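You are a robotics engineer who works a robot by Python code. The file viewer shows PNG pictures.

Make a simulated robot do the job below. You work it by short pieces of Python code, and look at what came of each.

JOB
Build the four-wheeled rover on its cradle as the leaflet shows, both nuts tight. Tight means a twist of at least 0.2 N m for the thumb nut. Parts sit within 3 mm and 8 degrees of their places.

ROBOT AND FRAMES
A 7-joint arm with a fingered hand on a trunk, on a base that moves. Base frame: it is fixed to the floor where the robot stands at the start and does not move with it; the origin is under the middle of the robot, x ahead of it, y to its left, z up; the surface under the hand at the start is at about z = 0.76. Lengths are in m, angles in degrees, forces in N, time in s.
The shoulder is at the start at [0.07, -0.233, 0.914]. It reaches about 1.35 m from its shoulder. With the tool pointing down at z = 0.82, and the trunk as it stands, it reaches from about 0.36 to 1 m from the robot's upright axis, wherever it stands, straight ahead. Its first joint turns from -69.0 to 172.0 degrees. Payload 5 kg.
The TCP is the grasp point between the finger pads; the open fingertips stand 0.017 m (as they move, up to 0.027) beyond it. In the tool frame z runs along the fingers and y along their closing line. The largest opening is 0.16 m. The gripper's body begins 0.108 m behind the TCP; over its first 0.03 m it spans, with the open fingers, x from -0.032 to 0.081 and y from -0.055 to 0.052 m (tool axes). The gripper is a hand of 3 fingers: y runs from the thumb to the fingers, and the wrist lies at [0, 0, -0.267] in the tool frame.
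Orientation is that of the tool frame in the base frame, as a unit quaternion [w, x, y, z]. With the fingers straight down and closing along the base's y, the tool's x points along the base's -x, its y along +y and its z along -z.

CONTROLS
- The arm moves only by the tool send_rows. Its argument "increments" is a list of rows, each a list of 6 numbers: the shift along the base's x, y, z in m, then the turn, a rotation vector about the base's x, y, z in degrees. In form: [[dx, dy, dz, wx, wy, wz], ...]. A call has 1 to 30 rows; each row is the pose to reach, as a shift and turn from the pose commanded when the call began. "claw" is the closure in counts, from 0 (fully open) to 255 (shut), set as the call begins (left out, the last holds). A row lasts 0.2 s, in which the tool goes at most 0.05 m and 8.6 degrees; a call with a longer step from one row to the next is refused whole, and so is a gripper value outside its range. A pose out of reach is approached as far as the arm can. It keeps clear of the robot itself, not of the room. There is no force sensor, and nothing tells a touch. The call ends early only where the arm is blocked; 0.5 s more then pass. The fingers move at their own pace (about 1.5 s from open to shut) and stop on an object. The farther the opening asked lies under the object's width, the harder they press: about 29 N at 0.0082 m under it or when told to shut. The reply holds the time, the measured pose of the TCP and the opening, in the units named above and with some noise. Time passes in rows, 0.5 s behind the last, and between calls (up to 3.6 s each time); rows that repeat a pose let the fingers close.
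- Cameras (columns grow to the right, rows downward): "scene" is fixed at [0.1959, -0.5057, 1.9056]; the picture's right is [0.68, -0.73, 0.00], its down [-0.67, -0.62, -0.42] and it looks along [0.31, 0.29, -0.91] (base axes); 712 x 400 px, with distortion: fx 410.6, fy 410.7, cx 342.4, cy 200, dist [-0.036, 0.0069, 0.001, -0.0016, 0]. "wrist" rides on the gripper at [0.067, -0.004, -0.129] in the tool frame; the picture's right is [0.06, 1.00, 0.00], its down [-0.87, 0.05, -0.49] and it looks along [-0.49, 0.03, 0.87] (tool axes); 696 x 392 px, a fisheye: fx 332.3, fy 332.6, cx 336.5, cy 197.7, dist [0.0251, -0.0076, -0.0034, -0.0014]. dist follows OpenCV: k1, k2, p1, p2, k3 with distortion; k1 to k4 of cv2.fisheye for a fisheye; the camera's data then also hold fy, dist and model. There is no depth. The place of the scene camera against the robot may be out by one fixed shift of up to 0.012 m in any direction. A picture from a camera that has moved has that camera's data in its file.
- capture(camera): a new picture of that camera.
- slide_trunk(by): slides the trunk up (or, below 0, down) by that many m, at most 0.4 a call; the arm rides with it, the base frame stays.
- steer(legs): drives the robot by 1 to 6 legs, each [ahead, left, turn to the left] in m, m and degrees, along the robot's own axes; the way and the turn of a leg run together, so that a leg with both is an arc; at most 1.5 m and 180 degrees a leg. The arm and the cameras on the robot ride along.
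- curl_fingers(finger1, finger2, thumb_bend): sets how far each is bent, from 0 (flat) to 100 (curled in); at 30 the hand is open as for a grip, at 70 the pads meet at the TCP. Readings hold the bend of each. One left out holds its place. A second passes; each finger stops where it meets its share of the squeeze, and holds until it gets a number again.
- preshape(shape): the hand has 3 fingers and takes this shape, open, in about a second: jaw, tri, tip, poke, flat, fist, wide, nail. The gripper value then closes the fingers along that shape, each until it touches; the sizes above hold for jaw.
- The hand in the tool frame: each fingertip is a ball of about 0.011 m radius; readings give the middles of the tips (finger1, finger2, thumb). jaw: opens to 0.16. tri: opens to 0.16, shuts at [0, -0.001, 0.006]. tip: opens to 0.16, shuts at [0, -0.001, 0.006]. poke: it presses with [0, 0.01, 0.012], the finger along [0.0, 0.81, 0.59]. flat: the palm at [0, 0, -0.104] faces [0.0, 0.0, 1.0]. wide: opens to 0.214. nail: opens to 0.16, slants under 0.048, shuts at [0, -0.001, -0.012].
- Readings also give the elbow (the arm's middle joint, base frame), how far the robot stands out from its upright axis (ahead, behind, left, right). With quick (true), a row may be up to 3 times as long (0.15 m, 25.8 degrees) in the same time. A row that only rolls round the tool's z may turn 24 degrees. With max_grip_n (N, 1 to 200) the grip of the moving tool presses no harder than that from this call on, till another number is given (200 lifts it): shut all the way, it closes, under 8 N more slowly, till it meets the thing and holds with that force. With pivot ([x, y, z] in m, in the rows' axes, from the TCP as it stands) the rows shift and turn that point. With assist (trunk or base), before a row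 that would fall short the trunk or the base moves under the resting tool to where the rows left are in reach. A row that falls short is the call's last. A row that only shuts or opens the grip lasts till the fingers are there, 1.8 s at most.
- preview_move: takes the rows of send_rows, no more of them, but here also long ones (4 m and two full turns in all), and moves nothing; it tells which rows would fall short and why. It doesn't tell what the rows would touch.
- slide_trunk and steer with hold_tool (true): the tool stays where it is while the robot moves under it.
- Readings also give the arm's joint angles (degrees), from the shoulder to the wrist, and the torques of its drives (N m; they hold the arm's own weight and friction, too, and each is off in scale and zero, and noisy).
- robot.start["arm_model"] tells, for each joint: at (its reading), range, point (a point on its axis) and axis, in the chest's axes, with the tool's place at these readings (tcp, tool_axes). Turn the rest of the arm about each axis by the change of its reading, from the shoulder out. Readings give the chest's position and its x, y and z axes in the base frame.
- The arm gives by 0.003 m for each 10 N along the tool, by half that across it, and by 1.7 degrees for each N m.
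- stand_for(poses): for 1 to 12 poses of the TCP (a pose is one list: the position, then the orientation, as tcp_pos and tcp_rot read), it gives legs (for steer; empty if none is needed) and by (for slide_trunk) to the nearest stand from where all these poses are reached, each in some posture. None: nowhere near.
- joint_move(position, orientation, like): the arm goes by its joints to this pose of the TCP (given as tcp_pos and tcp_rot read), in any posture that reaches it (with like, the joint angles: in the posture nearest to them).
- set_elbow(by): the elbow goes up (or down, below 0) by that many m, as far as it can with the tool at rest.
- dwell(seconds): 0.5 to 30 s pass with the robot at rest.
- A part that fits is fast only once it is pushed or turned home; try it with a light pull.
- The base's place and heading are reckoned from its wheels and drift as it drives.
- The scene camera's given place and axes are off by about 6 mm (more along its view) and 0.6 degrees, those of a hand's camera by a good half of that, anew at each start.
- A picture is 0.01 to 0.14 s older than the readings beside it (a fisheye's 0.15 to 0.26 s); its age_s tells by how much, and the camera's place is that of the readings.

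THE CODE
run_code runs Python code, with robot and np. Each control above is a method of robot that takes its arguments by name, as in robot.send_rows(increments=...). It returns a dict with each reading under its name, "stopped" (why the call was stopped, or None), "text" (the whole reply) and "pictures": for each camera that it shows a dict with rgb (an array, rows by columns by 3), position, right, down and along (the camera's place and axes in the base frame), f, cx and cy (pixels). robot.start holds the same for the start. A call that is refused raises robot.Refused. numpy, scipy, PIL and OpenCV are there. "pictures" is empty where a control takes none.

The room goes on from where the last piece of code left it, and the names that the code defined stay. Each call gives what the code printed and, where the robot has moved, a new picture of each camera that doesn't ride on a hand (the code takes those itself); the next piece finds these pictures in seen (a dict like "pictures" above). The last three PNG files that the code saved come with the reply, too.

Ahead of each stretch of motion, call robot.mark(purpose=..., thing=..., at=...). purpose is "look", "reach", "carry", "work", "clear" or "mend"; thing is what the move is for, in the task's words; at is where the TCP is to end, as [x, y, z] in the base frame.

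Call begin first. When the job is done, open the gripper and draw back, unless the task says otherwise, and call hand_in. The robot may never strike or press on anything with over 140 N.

Request:
begin()

```text
The code runs in /workdir/runs/start0.
clock: 0.0
tcp_pos: [0.7927, -0.1097, 1.1225]
tcp_rot: [0.001, -0.001, 1.0, 0.001]
finger_gap: 0.1598
shape: jaw
bend: [30.0, 30.0, 30.0]
fingertips: [[0.0149, 0.0899, 0.0074], [-0.0155, 0.0898, 0.0071], [0.0003, -0.092, 0.0053]]
joint angles: [152.1, 2.6, -146.3, 69.1, -83.8, 72.7, 36.1]
joint torques: [39.06, 1.8, 7.08, -14.01, -0.25, -0.46, 0.59]
elbow: [0.3615, -0.2388, 1.3952]
trunk travel left (down, up): [-0.304, 0.636]
robot x, y, heading: [0.0, -0.0012, -0.1]
stands out: [0.851, 0.28, 0.28, 0.333]
chest position: [0.0035, -0.002, 0.9149]
chest axes: [[1.0, 0.0, -0.0041], [0.0, 1.0, 0.002], [0.0041, -0.002, 1.0]]
at 0 s; pictures: scene
```

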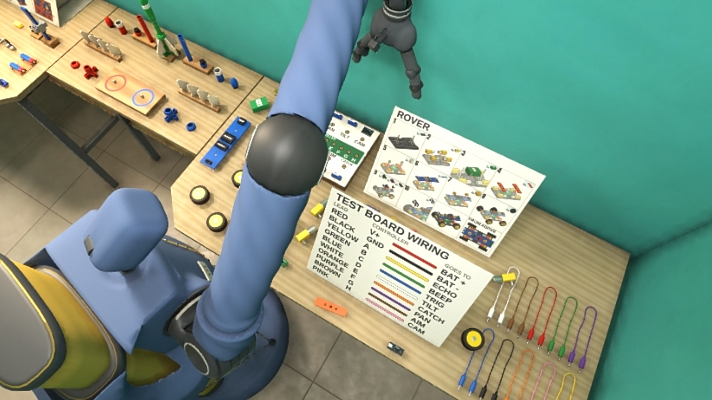

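```python
import numpy as np, cv2
from PIL import Image
print(robot.start.keys())
print(robot.start['arm_model'])
print(robot.start['text'])
r=robot.capture(camera='wrist')
print(r['text'])
p=r['pictures']['wrist']
print({k:v for k,v in p.items() if k!='rgb'})
Image.fromarray(p['rgb']).resize((1392,784),Image.LANCZOS).save('w0.png')
s=robot.capture(camera='scene')['pictures']['scene']
print({k:v for k,v in s.items() if k!='rgb'})
Image.fromarray(s['rgb']).resize((712*2,800),Image.LANCZOS).save('s0.png')
Image.fromarray(s['rgb'][95:265,355:555]).resize((1400,1190),Image.LANCZOS).save('s1.png')
```

```text
dict_keys(['stopped', 'text', 'clock', 'tcp_pos', 'tcp_rot', 'finger_gap', 'shape', 'bend', 'fingertips', 'joint angles', 'joint torques', 'elbow', 'trunk travel left (down, up)', 'robot x, y, heading', 'stands out', 'chest position', 'chest axes', 'pictures', 'arm_model'])
{'at': [152.13, 2.64, -146.29, 69.05, -83.75, 72.66, 36.08], 'range': [[-66.0, 170.0], [-23.0, 147.0], [-147.0, 147.0], [2.0, 144.0], [-84.0, 84.0], [-115.0, 115.0], [-172.0, 172.0]], 'point': [[0.0663, -0.1434, 0.0011], [0.0663, -0.2313, 0.0013], [0.1443, -0.2388, 0.1504], [0.3547, -0.2354, 0.4846], [0.7279, -0.0318, 0.5106], [0.7811, -0.1046, 0.4832], [0.7817, -0.1047, 0.4282]], 'axis': [[0.0, -1.0, 0.002], [0.8859, -0.001, -0.4639], [0.4634, -0.0443, 0.8851], [-0.4738, 0.8316, 0.2897], [0.165, -0.2393, 0.9568], [0.8083, 0.5887, 0.0078], [0.0109, -0.0017, -0.9999]], 'slides': [False, False, False, False, False, False, False], 'tcp': [0.784, -0.105, 0.2165], 'tool_axes': [[-0.9999, 0.0002, -0.0109], [0.0002, 1.0, -0.0017], [0.0109, -0.0017, -0.9999]]}
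clock: 0.0
tcp_pos: [0.7927, -0.1097, 1.1225]
tcp_rot: [0.001, -0.001, 1.0, 0.001]
finger_gap: 0.1598
shape: jaw
bend: [30.0, 30.0, 30.0]
fingertips: [[0.0149, 0.0899, 0.0074], [-0.0155, 0.0898, 0.0071], [0.0003, -0.092, 0.0053]]
joint angles: [152.1, 2.6, -146.3, 69.1, -83.8, 72.7, 36.1]
joint torques: [39.06, 1.8, 7.08, -14.01, -0.25, -0.46, 0.59]
elbow: [0.3615, -0.2388, 1.3952]
trunk travel left (down, up): [-0.304, 0.636]
robot x, y, heading: [0.0, -0.0012, -0.1]
stands out: [0.851, 0.28, 0.28, 0.333]
chest position: [0.0035, -0.002, 0.9149]
chest axes: [[1.0, 0.0, -0.0041], [0.0, 1.0, 0.002], [0.0041, -0.002, 1.0]]
taken
{'position': array([ 0.726 , -0.1129,  1.2504]), 'right': array([-0.0619,  0.9981,  0.0014]), 'down': array([0.8674, 0.0531, 0.4949]), 'along': array([ 0.4938,  0.0319, -0.869 ]), 'f': 332.3, 'cx': 336.5, 'cy': 197.7, 'fy': 332.6, 'dist': array([ 0.0251, -0.0076, -0.0034, -0.0014]), 'model': 'fisheye', 'age_s': 0.25}
{'position': array([ 0.1959, -0.5057,  1.9056]), 'right': array([ 0.6789, -0.7343,  0.    ]), 'down': array([-0.6661, -0.6158, -0.4209]), 'along': array([ 0.309 ,  0.2857, -0.9071]), 'f': 410.6, 'cx': 342.4, 'cy': 200.0, 'fy': 410.7, 'dist': array([-0.036 ,  0.0069,  0.001 , -0.0016,  0.    ]), 'model': 'radial', 'age_s': 0.113}
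at 0 s; pictures: w0.png, s0.png, s1.png
```

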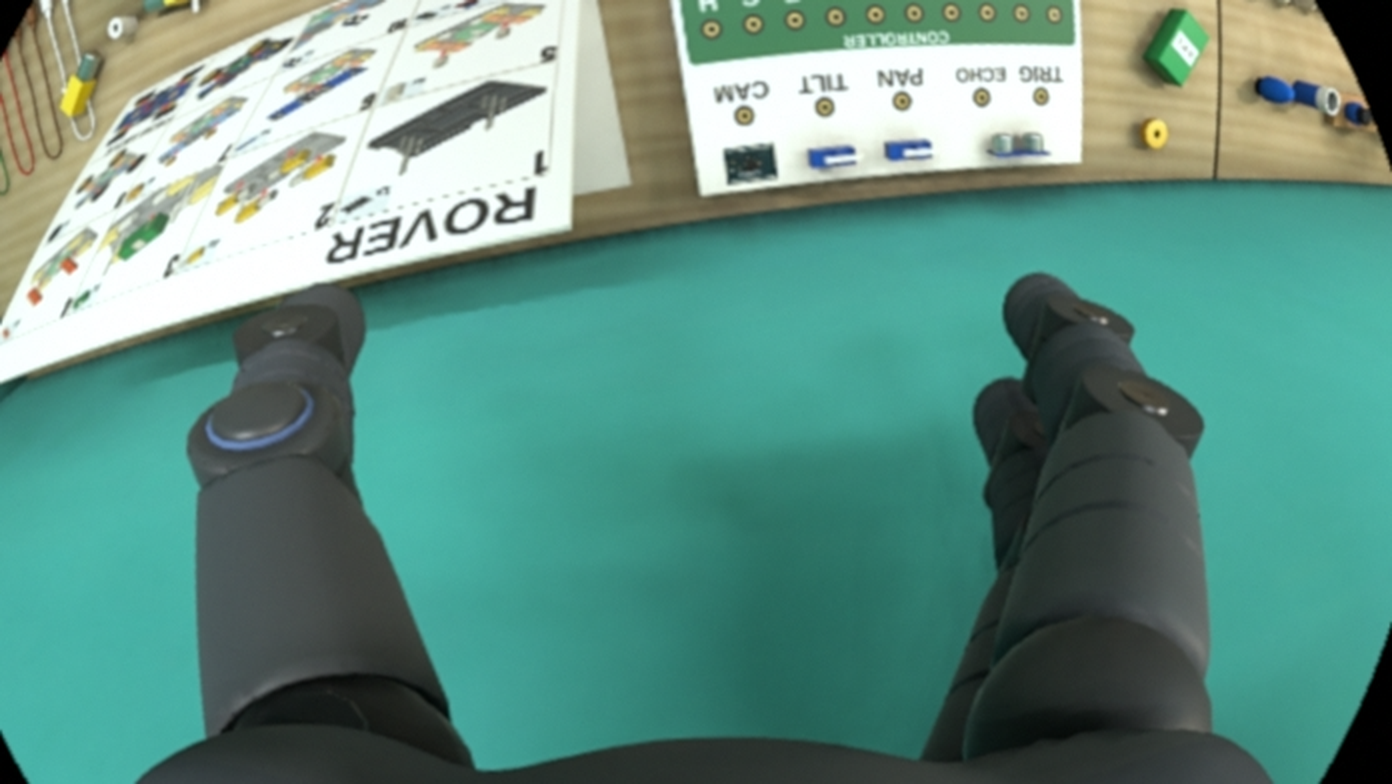

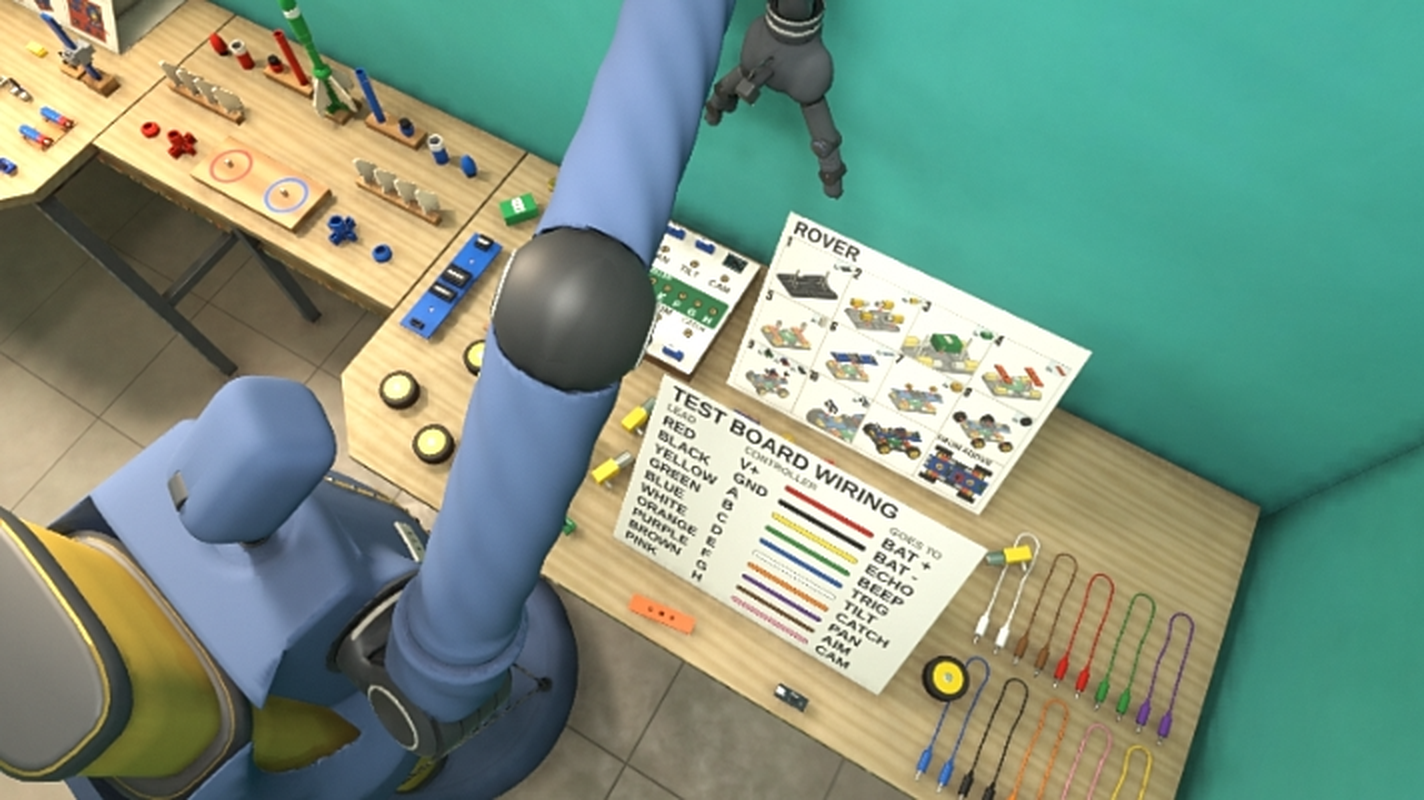

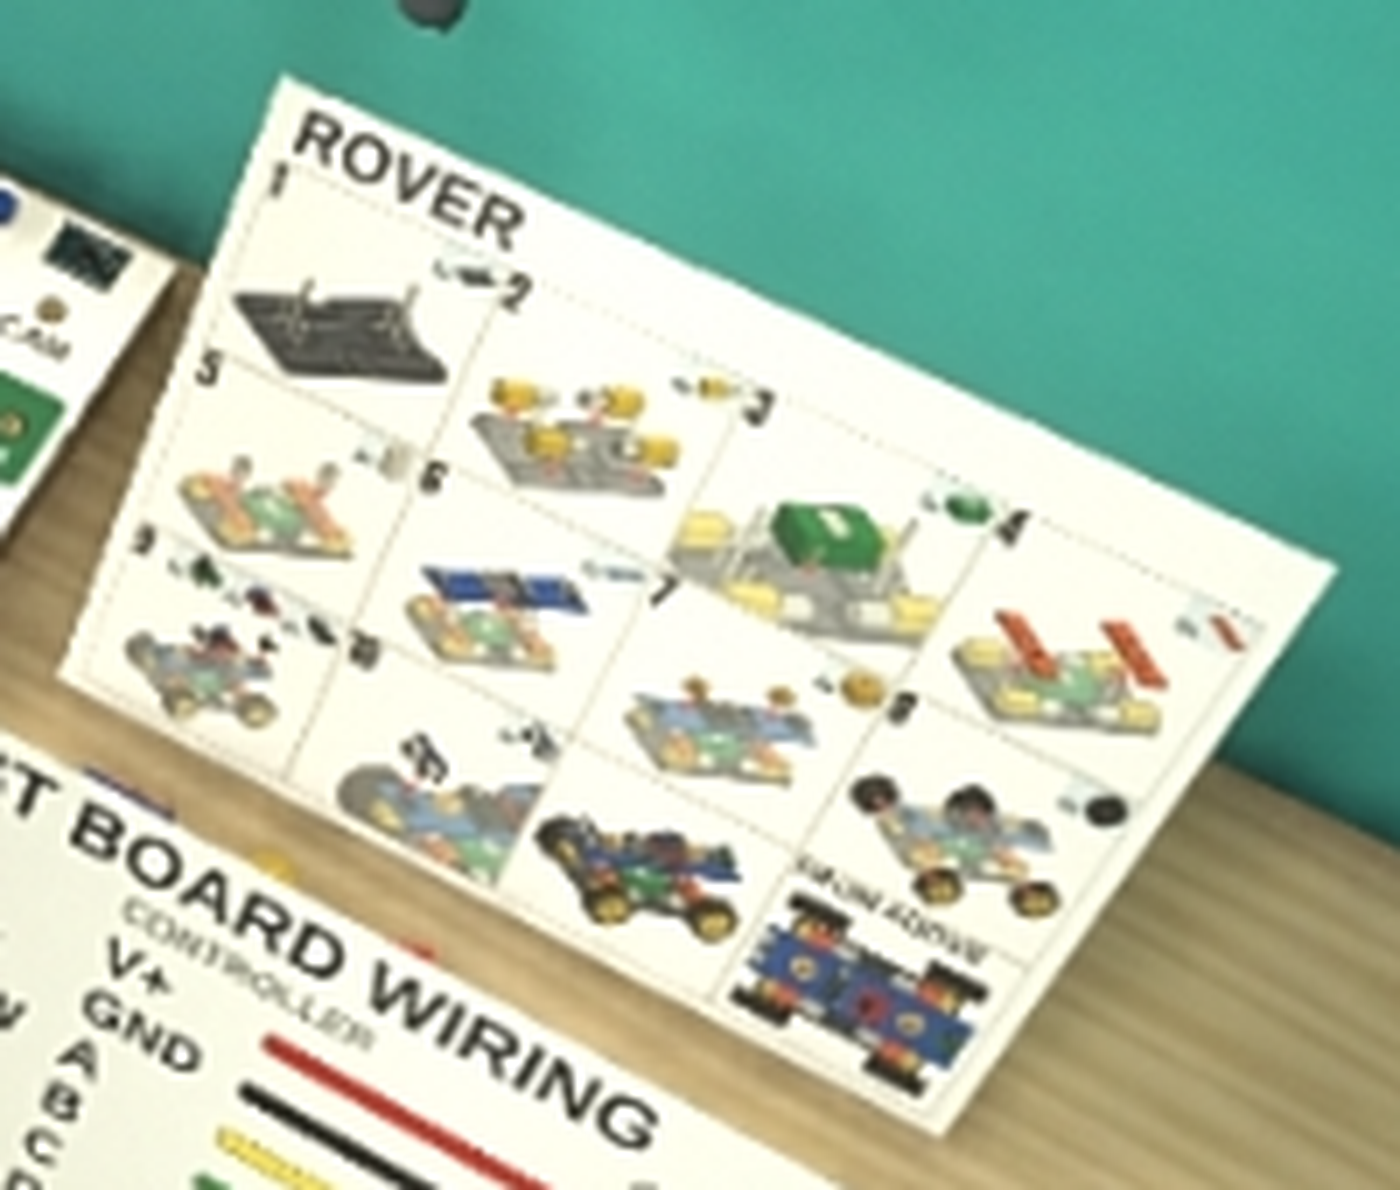

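```python
import time
from scipy.spatial.transform import Rotation as Rot
def Kof(p): return np.array([[p['f'],0,p['cx']],[0,p.get('fy',p['f']),p['cy']],[0,0,1.]])
def Rof(p): return np.array([p['right'],p['down'],p['along']]).T
def ray(p,uv):
    uv=np.array(uv,float).reshape(-1,1,2)
    if p['model']=='fisheye':
        xy=(uv.reshape(-1,2)-[p['cx'],p['cy']])/[p['f'],p['fy']]
        td=np.linalg.norm(xy,axis=1); t=td.copy(); k=p['dist']
        for _ in range(20):
            t=td/(1+k[0]*t**2+k[1]*t**4+k[2]*t**6+k[3]*t**8)
        d=np.c_[xy/np.maximum(td,1e-9)[:,None]*np.sin(t)[:,None],np.cos(t)]
    else:
        n=cv2.undistortPoints(uv,Kof(p),np.array(p['dist'])).reshape(-1,2)
        d=np.c_[n,np.ones(len(n))]; d/=np.linalg.norm(d,axis=1)[:,None]
    return d@Rof(p).T
def onz(p,uv,z):
    d=ray(p,uv); t=(z-p['position'][2])/d[:,2]
    return (p['position']+d*t[:,None]).squeeze()
def proj(p,P):
    P=np.array(P,float).reshape(-1,3); c=(P-p['position'])@Rof(p)
    if p['model']=='fisheye':
        r=np.linalg.norm(c[:,:2],axis=1); t=np.arctan2(r,c[:,2]); k=p['dist']
        td=t*(1+k[0]*t**2+k[1]*t**4+k[2]*t**6+k[3]*t**8)
        xy=c[:,:2]/np.maximum(r,1e-9)[:,None]*td[:,None]
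        return (xy*[p['f'],p['fy']]+[p['cx'],p['cy']]).squeeze()
    x=c[:,0]/c[:,2];y=c[:,1]/c[:,2];k=p['dist'];r2=x*x+y*y
    f=1+k[0]*r2+k[1]*r2**2+k[4]*r2**3
    xd=x*f+2*k[2]*x*y+k[3]*(r2+2*x*x); yd=y*f+k[2]*(r2+2*y*y)+2*k[3]*x*y
    return np.c_[xd*p['f']+p['cx'],yd*p['fy']+p['cy']].squeeze()
def tri(obs):
    A=np.zeros((3,3));b=np.zeros(3)
    for p,uv in obs:
        d=ray(p,uv)[0];M=np.eye(3)-np.outer(d,d);A+=M;b+=M@p['position']
    X=np.linalg.solve(A,b)
    return X,[np.round(proj(p,X)-np.array(uv),1) for p,uv in obs]
def ortho(p,x0,x1,y0,y1,z,res=0.001,name=None,grid=0.05):
    # top view: image up=+x, image left=+y
    xs=np.arange(x1,x0,-res);ys=np.arange(y1,y0,-res)
    X,Y=np.meshgrid(xs,ys,indexing='ij')
    uv=proj(p,np.c_[X.ravel(),Y.ravel(),np.full(X.size,z)]).astype(np.float32)
    im=cv2.remap(p['rgb'],uv[:,0].reshape(X.shape),uv[:,1].reshape(X.shape),cv2.INTER_CUBIC)
    im=np.ascontiguousarray(im)
    if grid:
        for gx in np.arange(np.ceil(x0/grid)*grid,x1,grid):
            r=int(round((x1-gx)/res)); cv2.line(im,(0,r),(12,r),(255,0,255),1); cv2.putText(im,'%.3f'%gx,(14,r+4),0,0.4,(255,0,255),1)
            for gy in np.arange(np.ceil(y0/grid)*grid,y1,grid):
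                c=int(round((y1-gy)/res)); cv2.drawMarker(im,(c,r),(255,0,255),cv2.MARKER_CROSS,5,1)
        for gy in np.arange(np.ceil(y0/grid)*grid,y1,grid):
            c=int(round((y1-gy)/res)); cv2.line(im,(c,0),(c,12),(255,0,255),1); cv2.putText(im,'%.3f'%gy,(c-20,25),0,0.4,(255,0,255),1)
    if name: Image.fromarray(im).save(name)
    return im
S0=s;W0=p
ortho(S0,0.1,1.0,-0.95,0.55,0.76,0.001,'o.png',0.1)
for n,uv in dict(tl=(395,106),tr=(545,175),bl=(363,191),br=(489,257),wtl=(332,187),wtr=(494,272),wbl=(306,267),wbr=(439,347)).items(): print(n,onz(S0,uv,0.76))
print(tri([(S0,(395.5,106)),(W0,(285,116))]))
```

```text
tl [ 0.97245834 -0.03540565  0.76      ]
tr [ 1.09162519 -0.56120114  0.76      ]
bl [ 0.65226321 -0.17097218  0.76      ]
br [ 0.74167979 -0.58178666  0.76      ]
wtl [ 0.59694974 -0.09067903  0.76      ]
wtr [ 0.71433992 -0.61781718  0.76      ]
wbl [ 0.36038633 -0.21184779  0.76      ]
wbr [ 0.44492022 -0.62488485  0.76      ]
(array([ 0.79106122, -0.14533927,  1.02711474]), [array([-0.5,  0.1]), array([-1.3,  1.4])])
at 0 s; pictures: o.png
```

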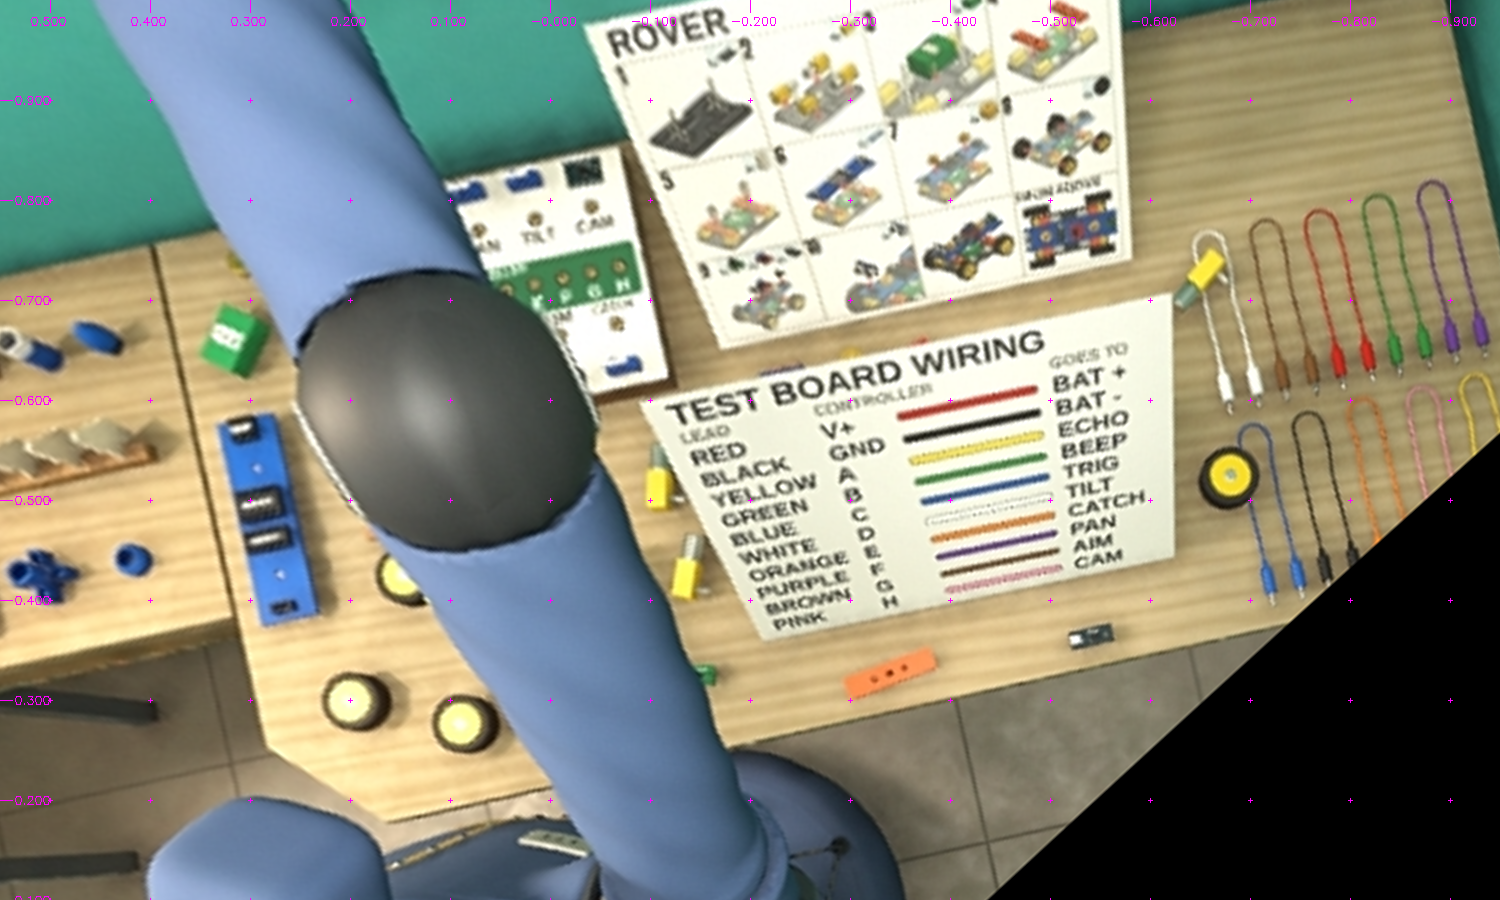

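```python
R0=np.diag([-1.,1,-1])
def q2R(q): return Rot.from_quat([q[1],q[2],q[3],q[0]]).as_matrix()
def R2q(R):
    q=Rot.from_matrix(R).as_quat(); return [float(q[3]),float(q[0]),float(q[1]),float(q[2])]
def Rx(a): return Rot.from_euler('x',a,degrees=True).as_matrix()
def Ry(a): return Rot.from_euler('y',a,degrees=True).as_matrix()
def Rz(a): return Rot.from_euler('z',a,degrees=True).as_matrix()
def ori(yaw,tilt=0,roll=0): return Rz(yaw)@Ry(-tilt)@Rx(roll)@R0
class St: pass
st=St(); st.p=np.array(robot.start['tcp_pos']); st.R=q2R(robot.start['tcp_rot']); st.last=robot.start; st.log=[]
def plan(wps,step=0.04,astep=7.5,p0=None,Rs=None):
    # wps: list of (pos,R or None[,step]); returns absolute poses
    p=st.p.copy() if p0 is None else np.array(p0); R=st.R.copy() if Rs is None else Rs; out=[]
    for w in wps:
        q=np.array(w[0],float); Q=R if (len(w)<2 or w[1] is None) else w[1]
        s_=w[2] if len(w)>2 else step
        rv=Rot.from_matrix(Q@R.T).as_rotvec()
        ang=np.degrees(np.linalg.norm(rv))
        n=max(1,int(np.ceil(max(np.linalg.norm(q-p)/s_,ang/astep)-1e-6)))
        for i in range(1,n+1):
            out.append((p+(q-p)*i/n,Rot.from_rotvec(rv*i/n).as_matrix()@R))
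        p,R=q,Q
    return out
def rows_of(poses):
    return [list(map(float,np.r_[q-st.p,np.degrees(Rot.from_matrix(Q@st.R.T).as_rotvec())])) for q,Q in poses]
def brief(r):
    e=np.array(r['tcp_pos'])-st.p; er=np.degrees(Rot.from_matrix(q2R(r['tcp_rot'])@st.R.T).as_rotvec())
    print('t',r['clock'],'tcp',r['tcp_pos'],'err mm',np.round(e*1000,1),'deg',np.round(er,1),'gap',r['finger_gap'],'stopped',r['stopped'])
def send(poses,quiet=False,**kw):
    r=None
    while poses:
        ch=poses[:30]; poses=poses[30:]
        r=robot.send_rows(increments=rows_of(ch),**kw)
        st.last=r; st.p,st.R=ch[-1][0].copy(),ch[-1][1].copy()
        st.log.append({k:v for k,v in r.items() if k!='pictures'}|{'cp':st.p.copy(),'cR':st.R.copy()})
        if not quiet or r['stopped']: brief(r)
        if r['stopped']:
            print(r['text']); st.p=np.array(r['tcp_pos']); st.R=q2R(r['tcp_rot']); break
    return r
def go(wps,step=0.04,astep=7.5,**kw): return send(plan(wps,step,astep),**kw)
def prev(wps):
    poses=[]; R=st.R
    for w in wps:
        R=R if (len(w)<2 or w[1] is None) else w[1]
        poses.append((np.array(w[0],float),R))
    r=robot.preview_move(increments=rows_of(poses)); print(r['text']); return r
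def cap(cam='wrist',n=4):
    ps=[robot.capture(camera=cam)['pictures'][cam] for _ in range(n)]
    p=dict(ps[-1]); p['rgb']=np.clip(np.mean([q['rgb'].astype(float) for q in ps],0)+.5,0,255).astype(np.uint8)
    for k in ['position','right','down','along']: p[k]=np.mean([q[k] for q in ps],0)
    U,_,V=np.linalg.svd(Rof(p)); M=U@V; p['right'],p['down'],p['along']=M[:,0],M[:,1],M[:,2]
    p['cmd_p']=st.p.copy(); p['cmd_R']=st.R.copy()
    return p
def show(p,name,box=None,sc=2,flip=False):
    im=p['rgb']
    if box: im=im[box[1]:box[3],box[0]:box[2]]
    if flip: im=im[::-1,::-1]
    Image.fromarray(np.ascontiguousarray(im)).resize((int(im.shape[1]*sc),int(im.shape[0]*sc)),Image.LANCZOS).save(name)
CAMT=np.array([0.067,-0.004,-0.129])
Rl=ori(9,12); pl=np.array([0.57,-0.406,1.116])-Rl@CAMT
print(pl)
prev([((0.69,-0.28,1.11),ori(5,7)),(pl,Rl)])
```

```text
[ 0.6605937  -0.38760151  1.00374904]
every row is in reach
fingertips at the last pose, as now bent (base frame): [[0.633, -0.3, 0.995], [0.662, -0.295, 1.002], [0.675, -0.477, 1.0]]
at 0 s; pictures: scene
```

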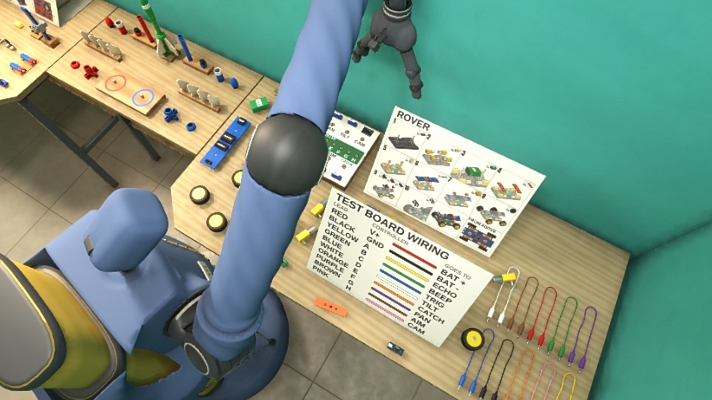

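```python
S0=cap('scene',10); W0=cap('wrist',6)
robot.mark(purpose='look',thing='leaflet',at=[float(x) for x in pl])
r=go([((0.69,-0.28,1.10),ori(5,7)),(pl,Rl)])
print(r['text'])
robot.dwell(seconds=0.5)
W1=cap('wrist',8); S1=cap('scene',8)
show(W1,'w.png',flip=True,sc=2.5)
ortho(S1,0.1,1.0,-0.95,0.55,0.76,0.001,'o.png',0.1)
```

```text
t 3.1 tcp [0.6601, -0.3871, 1.0055] err mm [-0.5  0.5  1.8] deg [-0.   0.   0.1] gap 0.1599 stopped None
clock: 3.1
tcp_pos: [0.6601, -0.3871, 1.0055]
tcp_rot: [0.104, -0.079, 0.991, 0.008]
finger_gap: 0.1599
shape: jaw
bend: [30.0, 30.0, 30.0]
fingertips: [[0.0147, 0.0903, 0.0059], [-0.0155, 0.0896, 0.006], [0.0003, -0.092, 0.0053]]
joint angles: [164.3, 45.4, -139.3, 108.8, -78.0, 38.5, 40.5]
joint torques: [23.58, -27.44, 16.26, -10.45, 0.17, -0.65, 0.59]
elbow: [0.21, -0.6145, 1.3037]
joints allow a turn about the tool's z of: [130.0, -210.0]
trunk travel left (down, up): [-0.304, 0.636]
robot x, y, heading: [0.0, -0.0012, -0.1]
stands out: [0.692, 0.28, 0.28, 0.723]
chest position: [0.0032, -0.0041, 0.9137]
chest axes: [[1.0, -0.0001, -0.0027], [0.0001, 1.0, 0.0046], [0.0027, -0.0046, 1.0]]
at 4 s; pictures: scene, w.png, o.png
```

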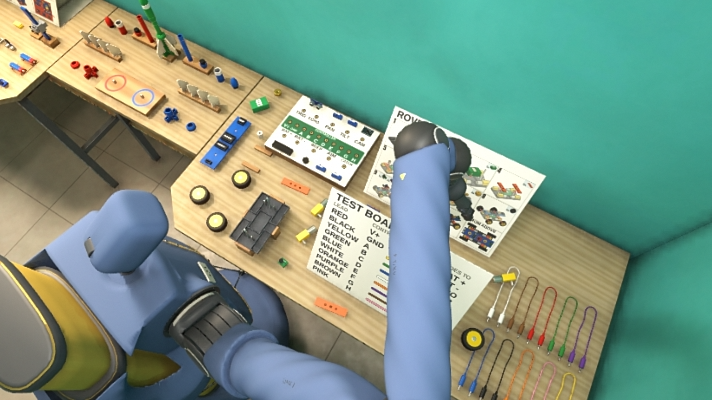

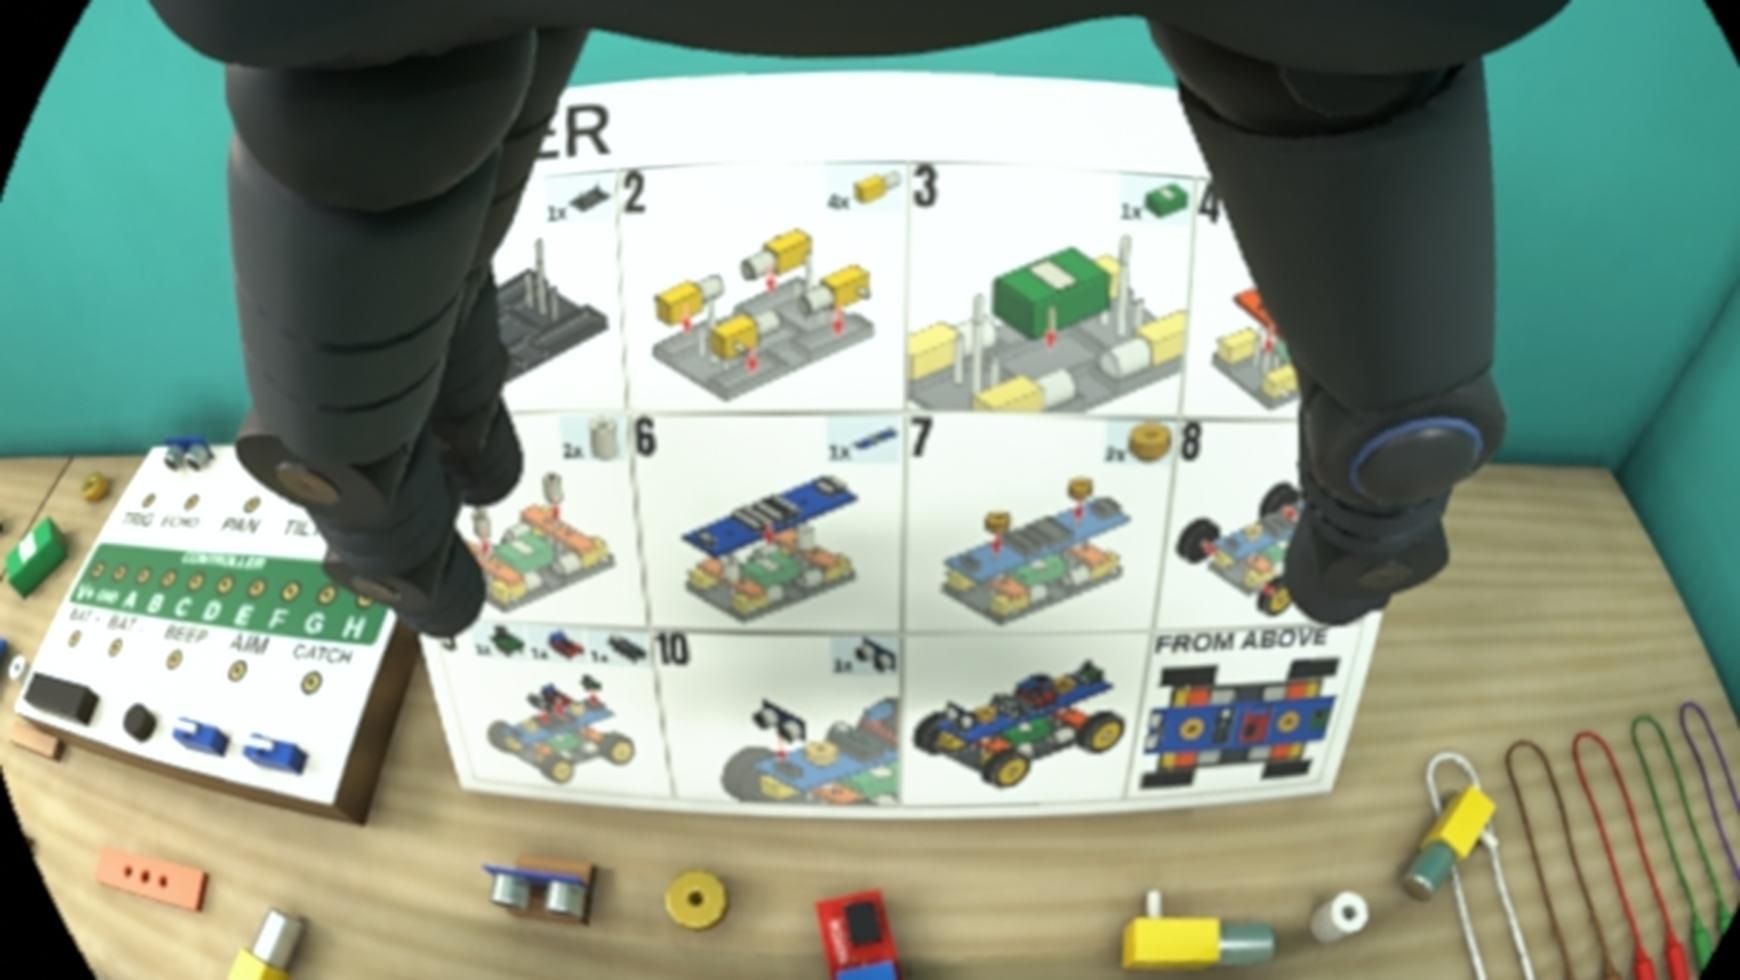

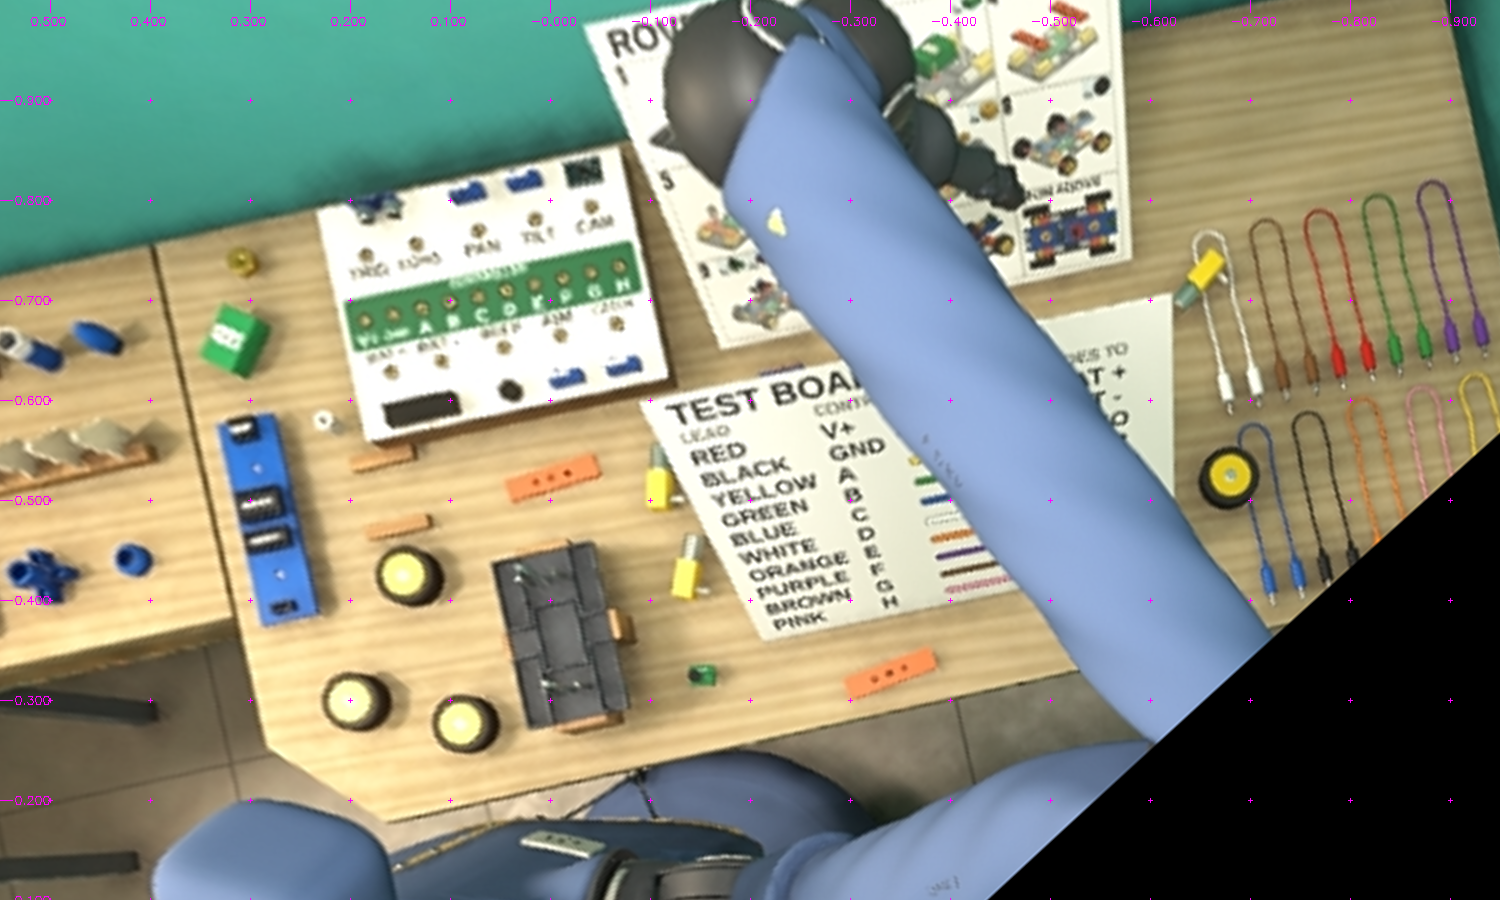

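```python
W1=cap('wrist',24)
def fl(u,v,sc=2.5): return (695-(u+.5)/sc+.5, 391-(v+.5)/sc+.5)
print(tri([(S0,(363.5,191.5)),(W1,fl(462,788))]))
print(tri([(S0,(489.5,257)),(W1,fl(1334,790))]))
BL=tri([(S0,(363.5,191.5)),(W1,fl(462,788))])[0]; BR=tri([(S0,(489.5,257)),(W1,fl(1334,790))])[0]
TL=np.array([0.791,-0.1453,1.027])
def planeview(p,O,U,V,w,h,res):
    a,b=np.meshgrid(np.arange(0,w,res),np.arange(0,h,res))
    P=O+a.ravel()[:,None]*U+b.ravel()[:,None]*V
    uv=proj(p,P).astype(np.float32)
    return cv2.remap(p['rgb'],uv[:,0].reshape(a.shape),uv[:,1].reshape(a.shape),cv2.INTER_LANCZOS4)
def sharp(p,s=1.0,it=12):
    q=dict(p); im=p['rgb'].astype(np.float32)+5; e=im.copy()
    for _ in range(it):
        e*=cv2.GaussianBlur(im/np.maximum(cv2.GaussianBlur(e,(0,0),s),1),(0,0),s)
    q['rgb']=np.clip(e-5,0,255).astype(np.uint8); return q
LU=(BR-BL)/np.linalg.norm(BR-BL); LV=BL-TL; LV-=LU*(LV@LU); print(np.linalg.norm(BR-BL),np.linalg.norm(LV)); LV/=np.linalg.norm(LV)
Ws=sharp(W1,0.9,15)
Image.fromarray(planeview(Ws,TL+LU*0.09+LV*0.03,LU,LV,0.24,0.19,0.00016)).save('a.png')
Image.fromarray(planeview(Ws,TL+LV*0.2,LU,LV,0.22,0.11,0.00014)).save('b.png')
Image.fromarray(planeview(Ws,TL+LU*0.2+LV*0.2,LU,LV,0.23,0.11,0.00014)).save('c.png')
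```

```text
(array([ 0.64639393, -0.176742  ,  0.76148735]), [array([-0.3,  1.7]), array([1. , 4.3])])
(array([ 0.73058497, -0.58147002,  0.77665046]), [array([-0.9,  1. ]), array([-0.6,  3.1])])
0.41366994957098135 0.3038517902010283
at 4 s; pictures: a.png, b.png, c.png
```

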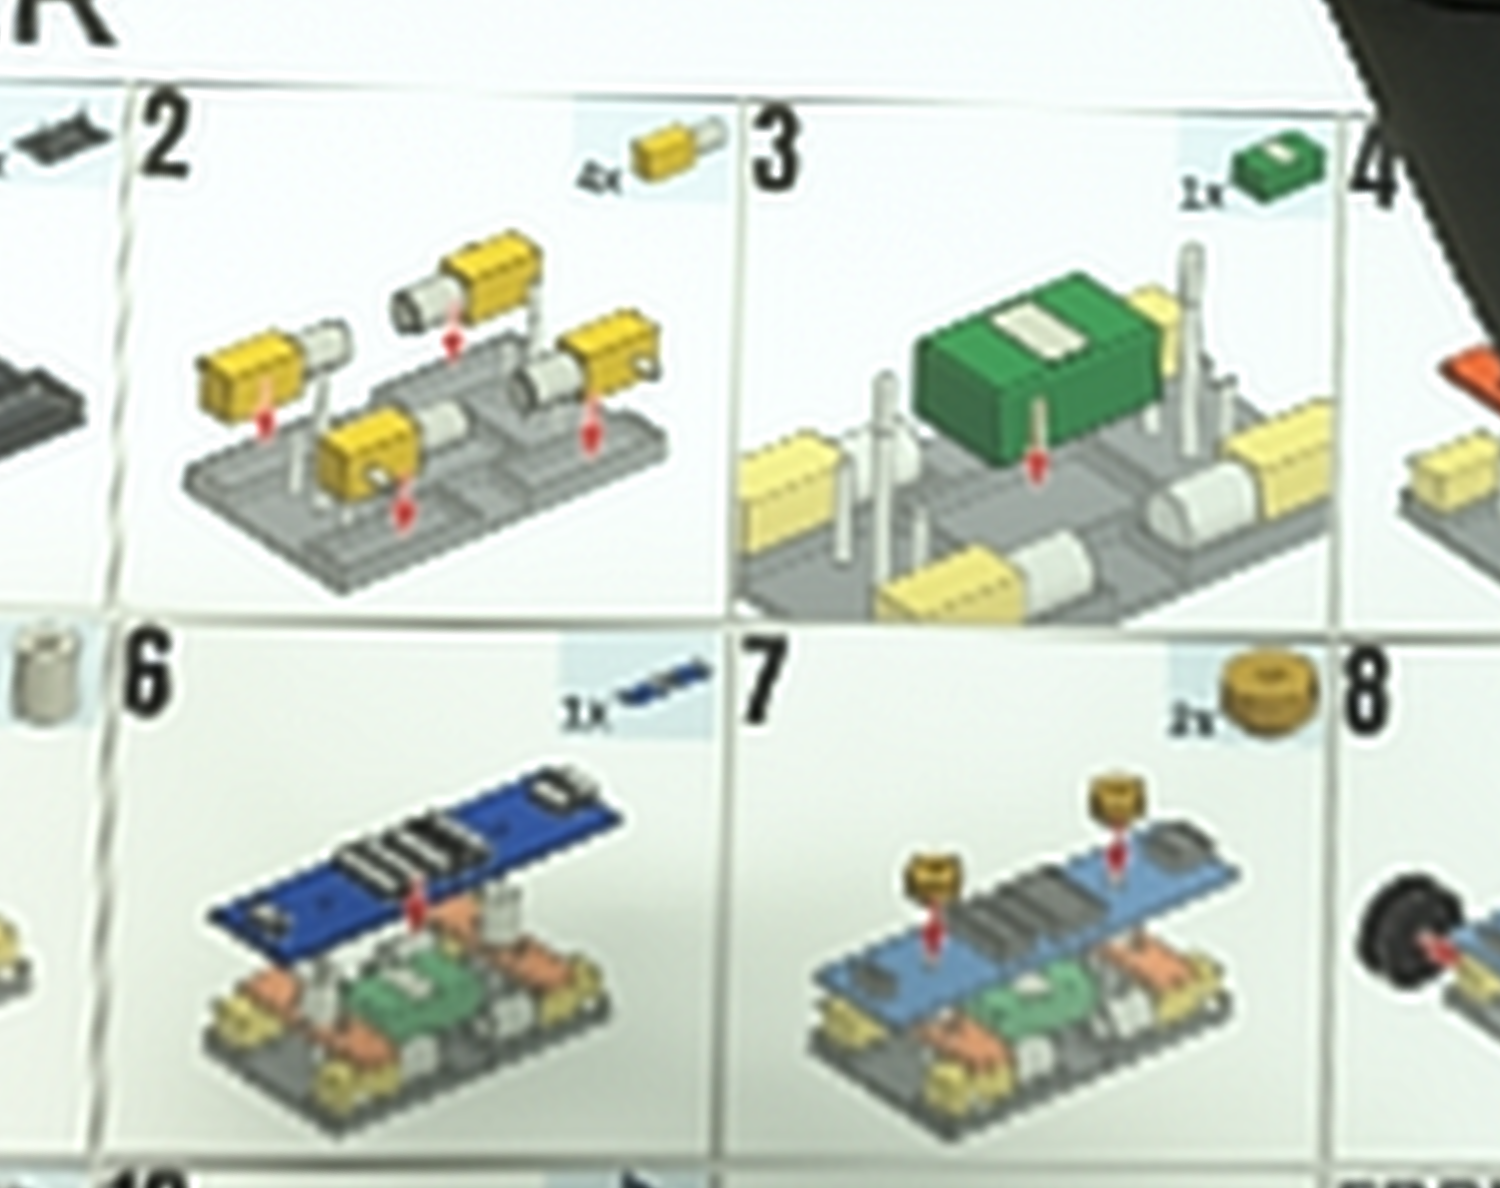

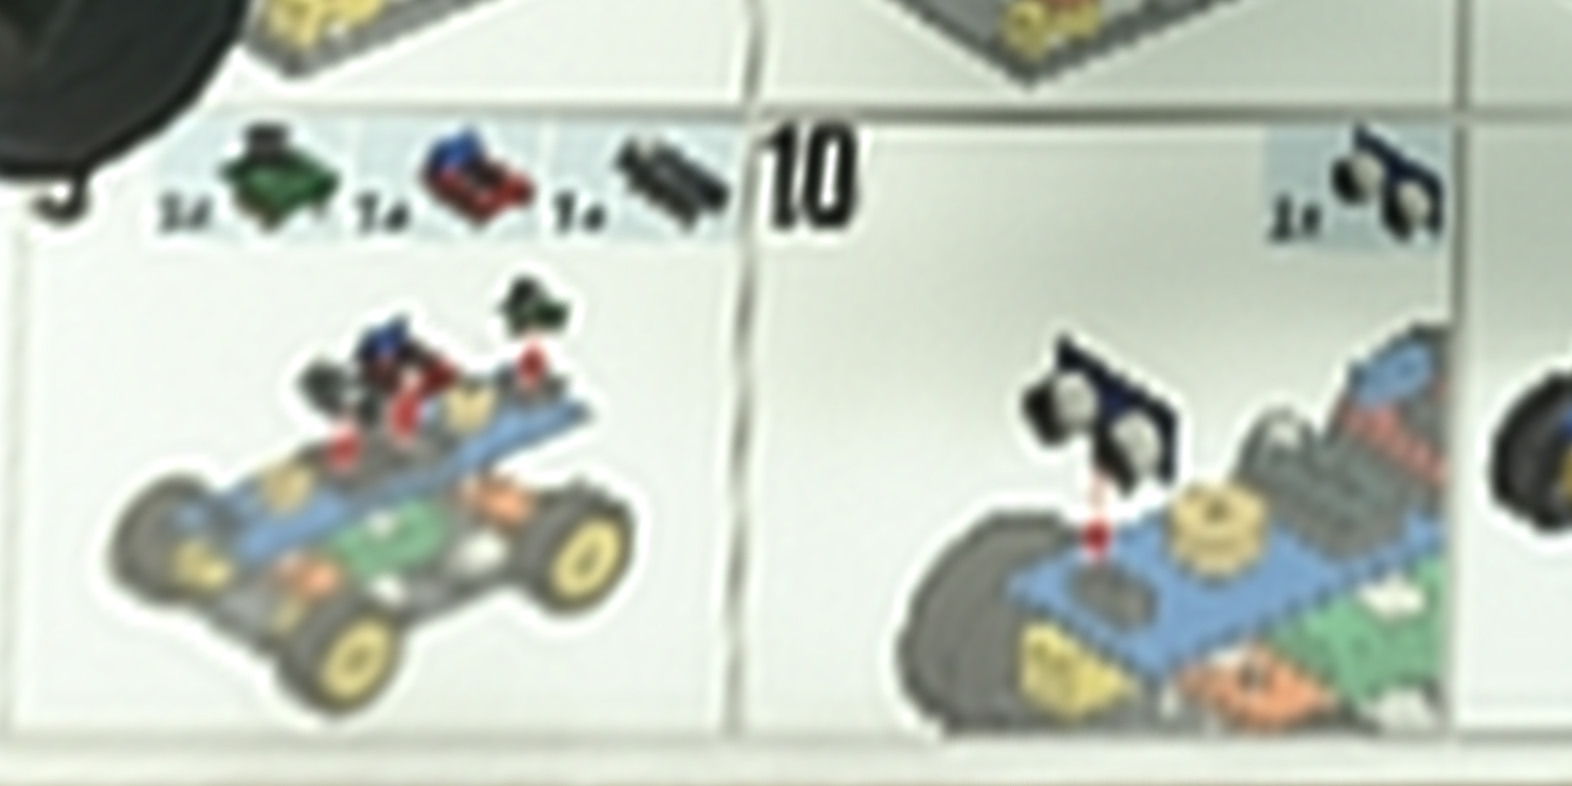

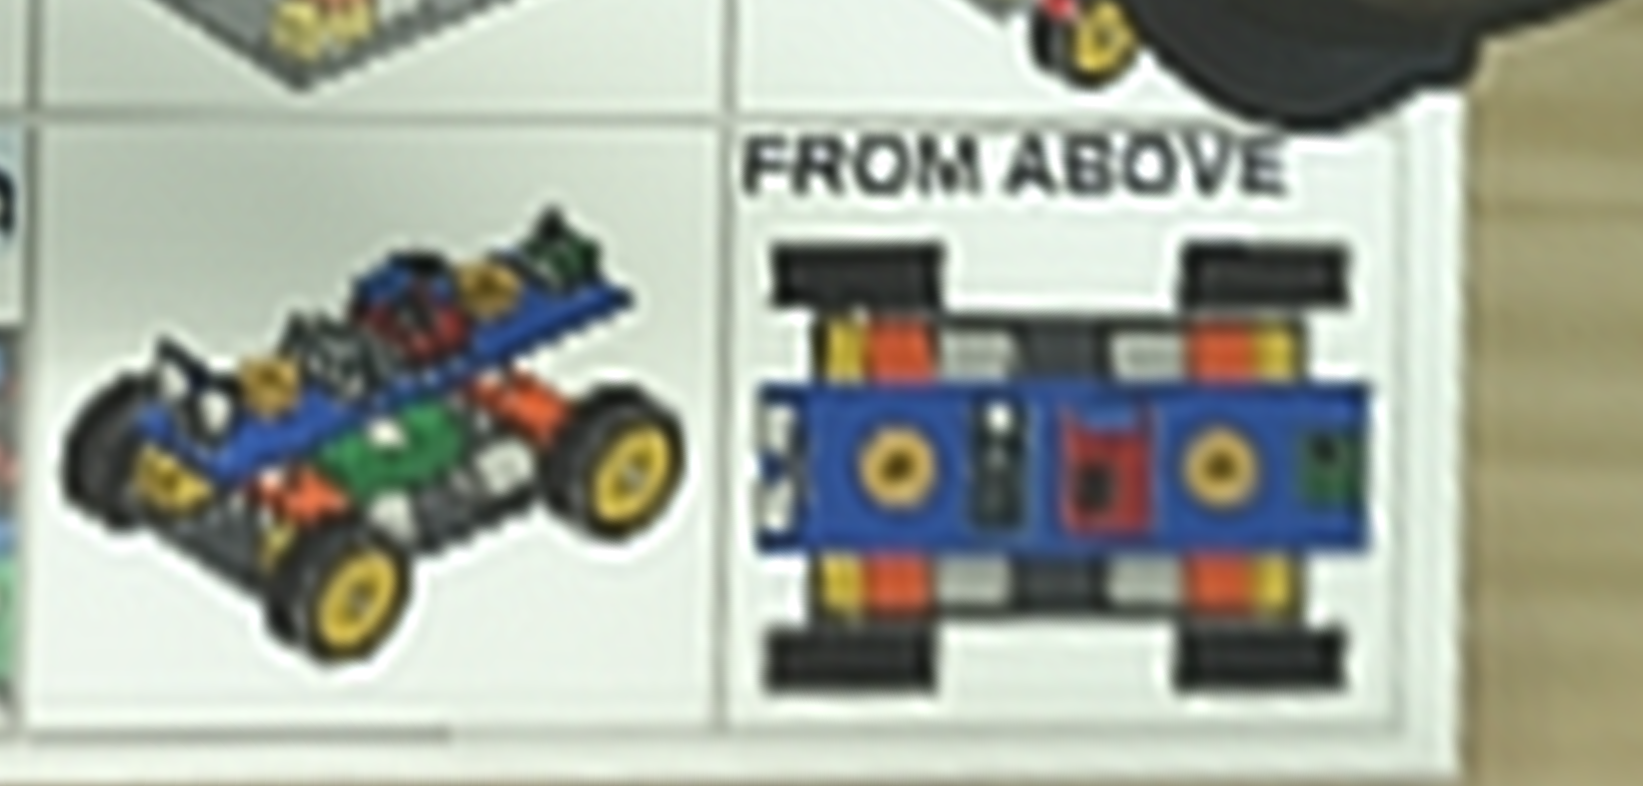

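```python
S1=cap('scene',24)
S1s=sharp(S1,0.6,6)
ortho(S1s,0.2,0.8,-0.25,0.4,0.77,0.00045,'a.png',0.05)
W0s=sharp(W0,0.9,12)
Image.fromarray(planeview(W0s,TL+LV*0.03,LU,LV,0.42,0.19,0.00028)).save('b.png')
ortho(Ws,0.55,0.8,-0.75,-0.1,0.77,0.0004,'c.png',0.05)
print(onz(W0,(316,93.5),0.76))
```

```text
[ 0.82946916 -0.13619731  0.76      ]
at 4 s; pictures: a.png, b.png, c.png
```

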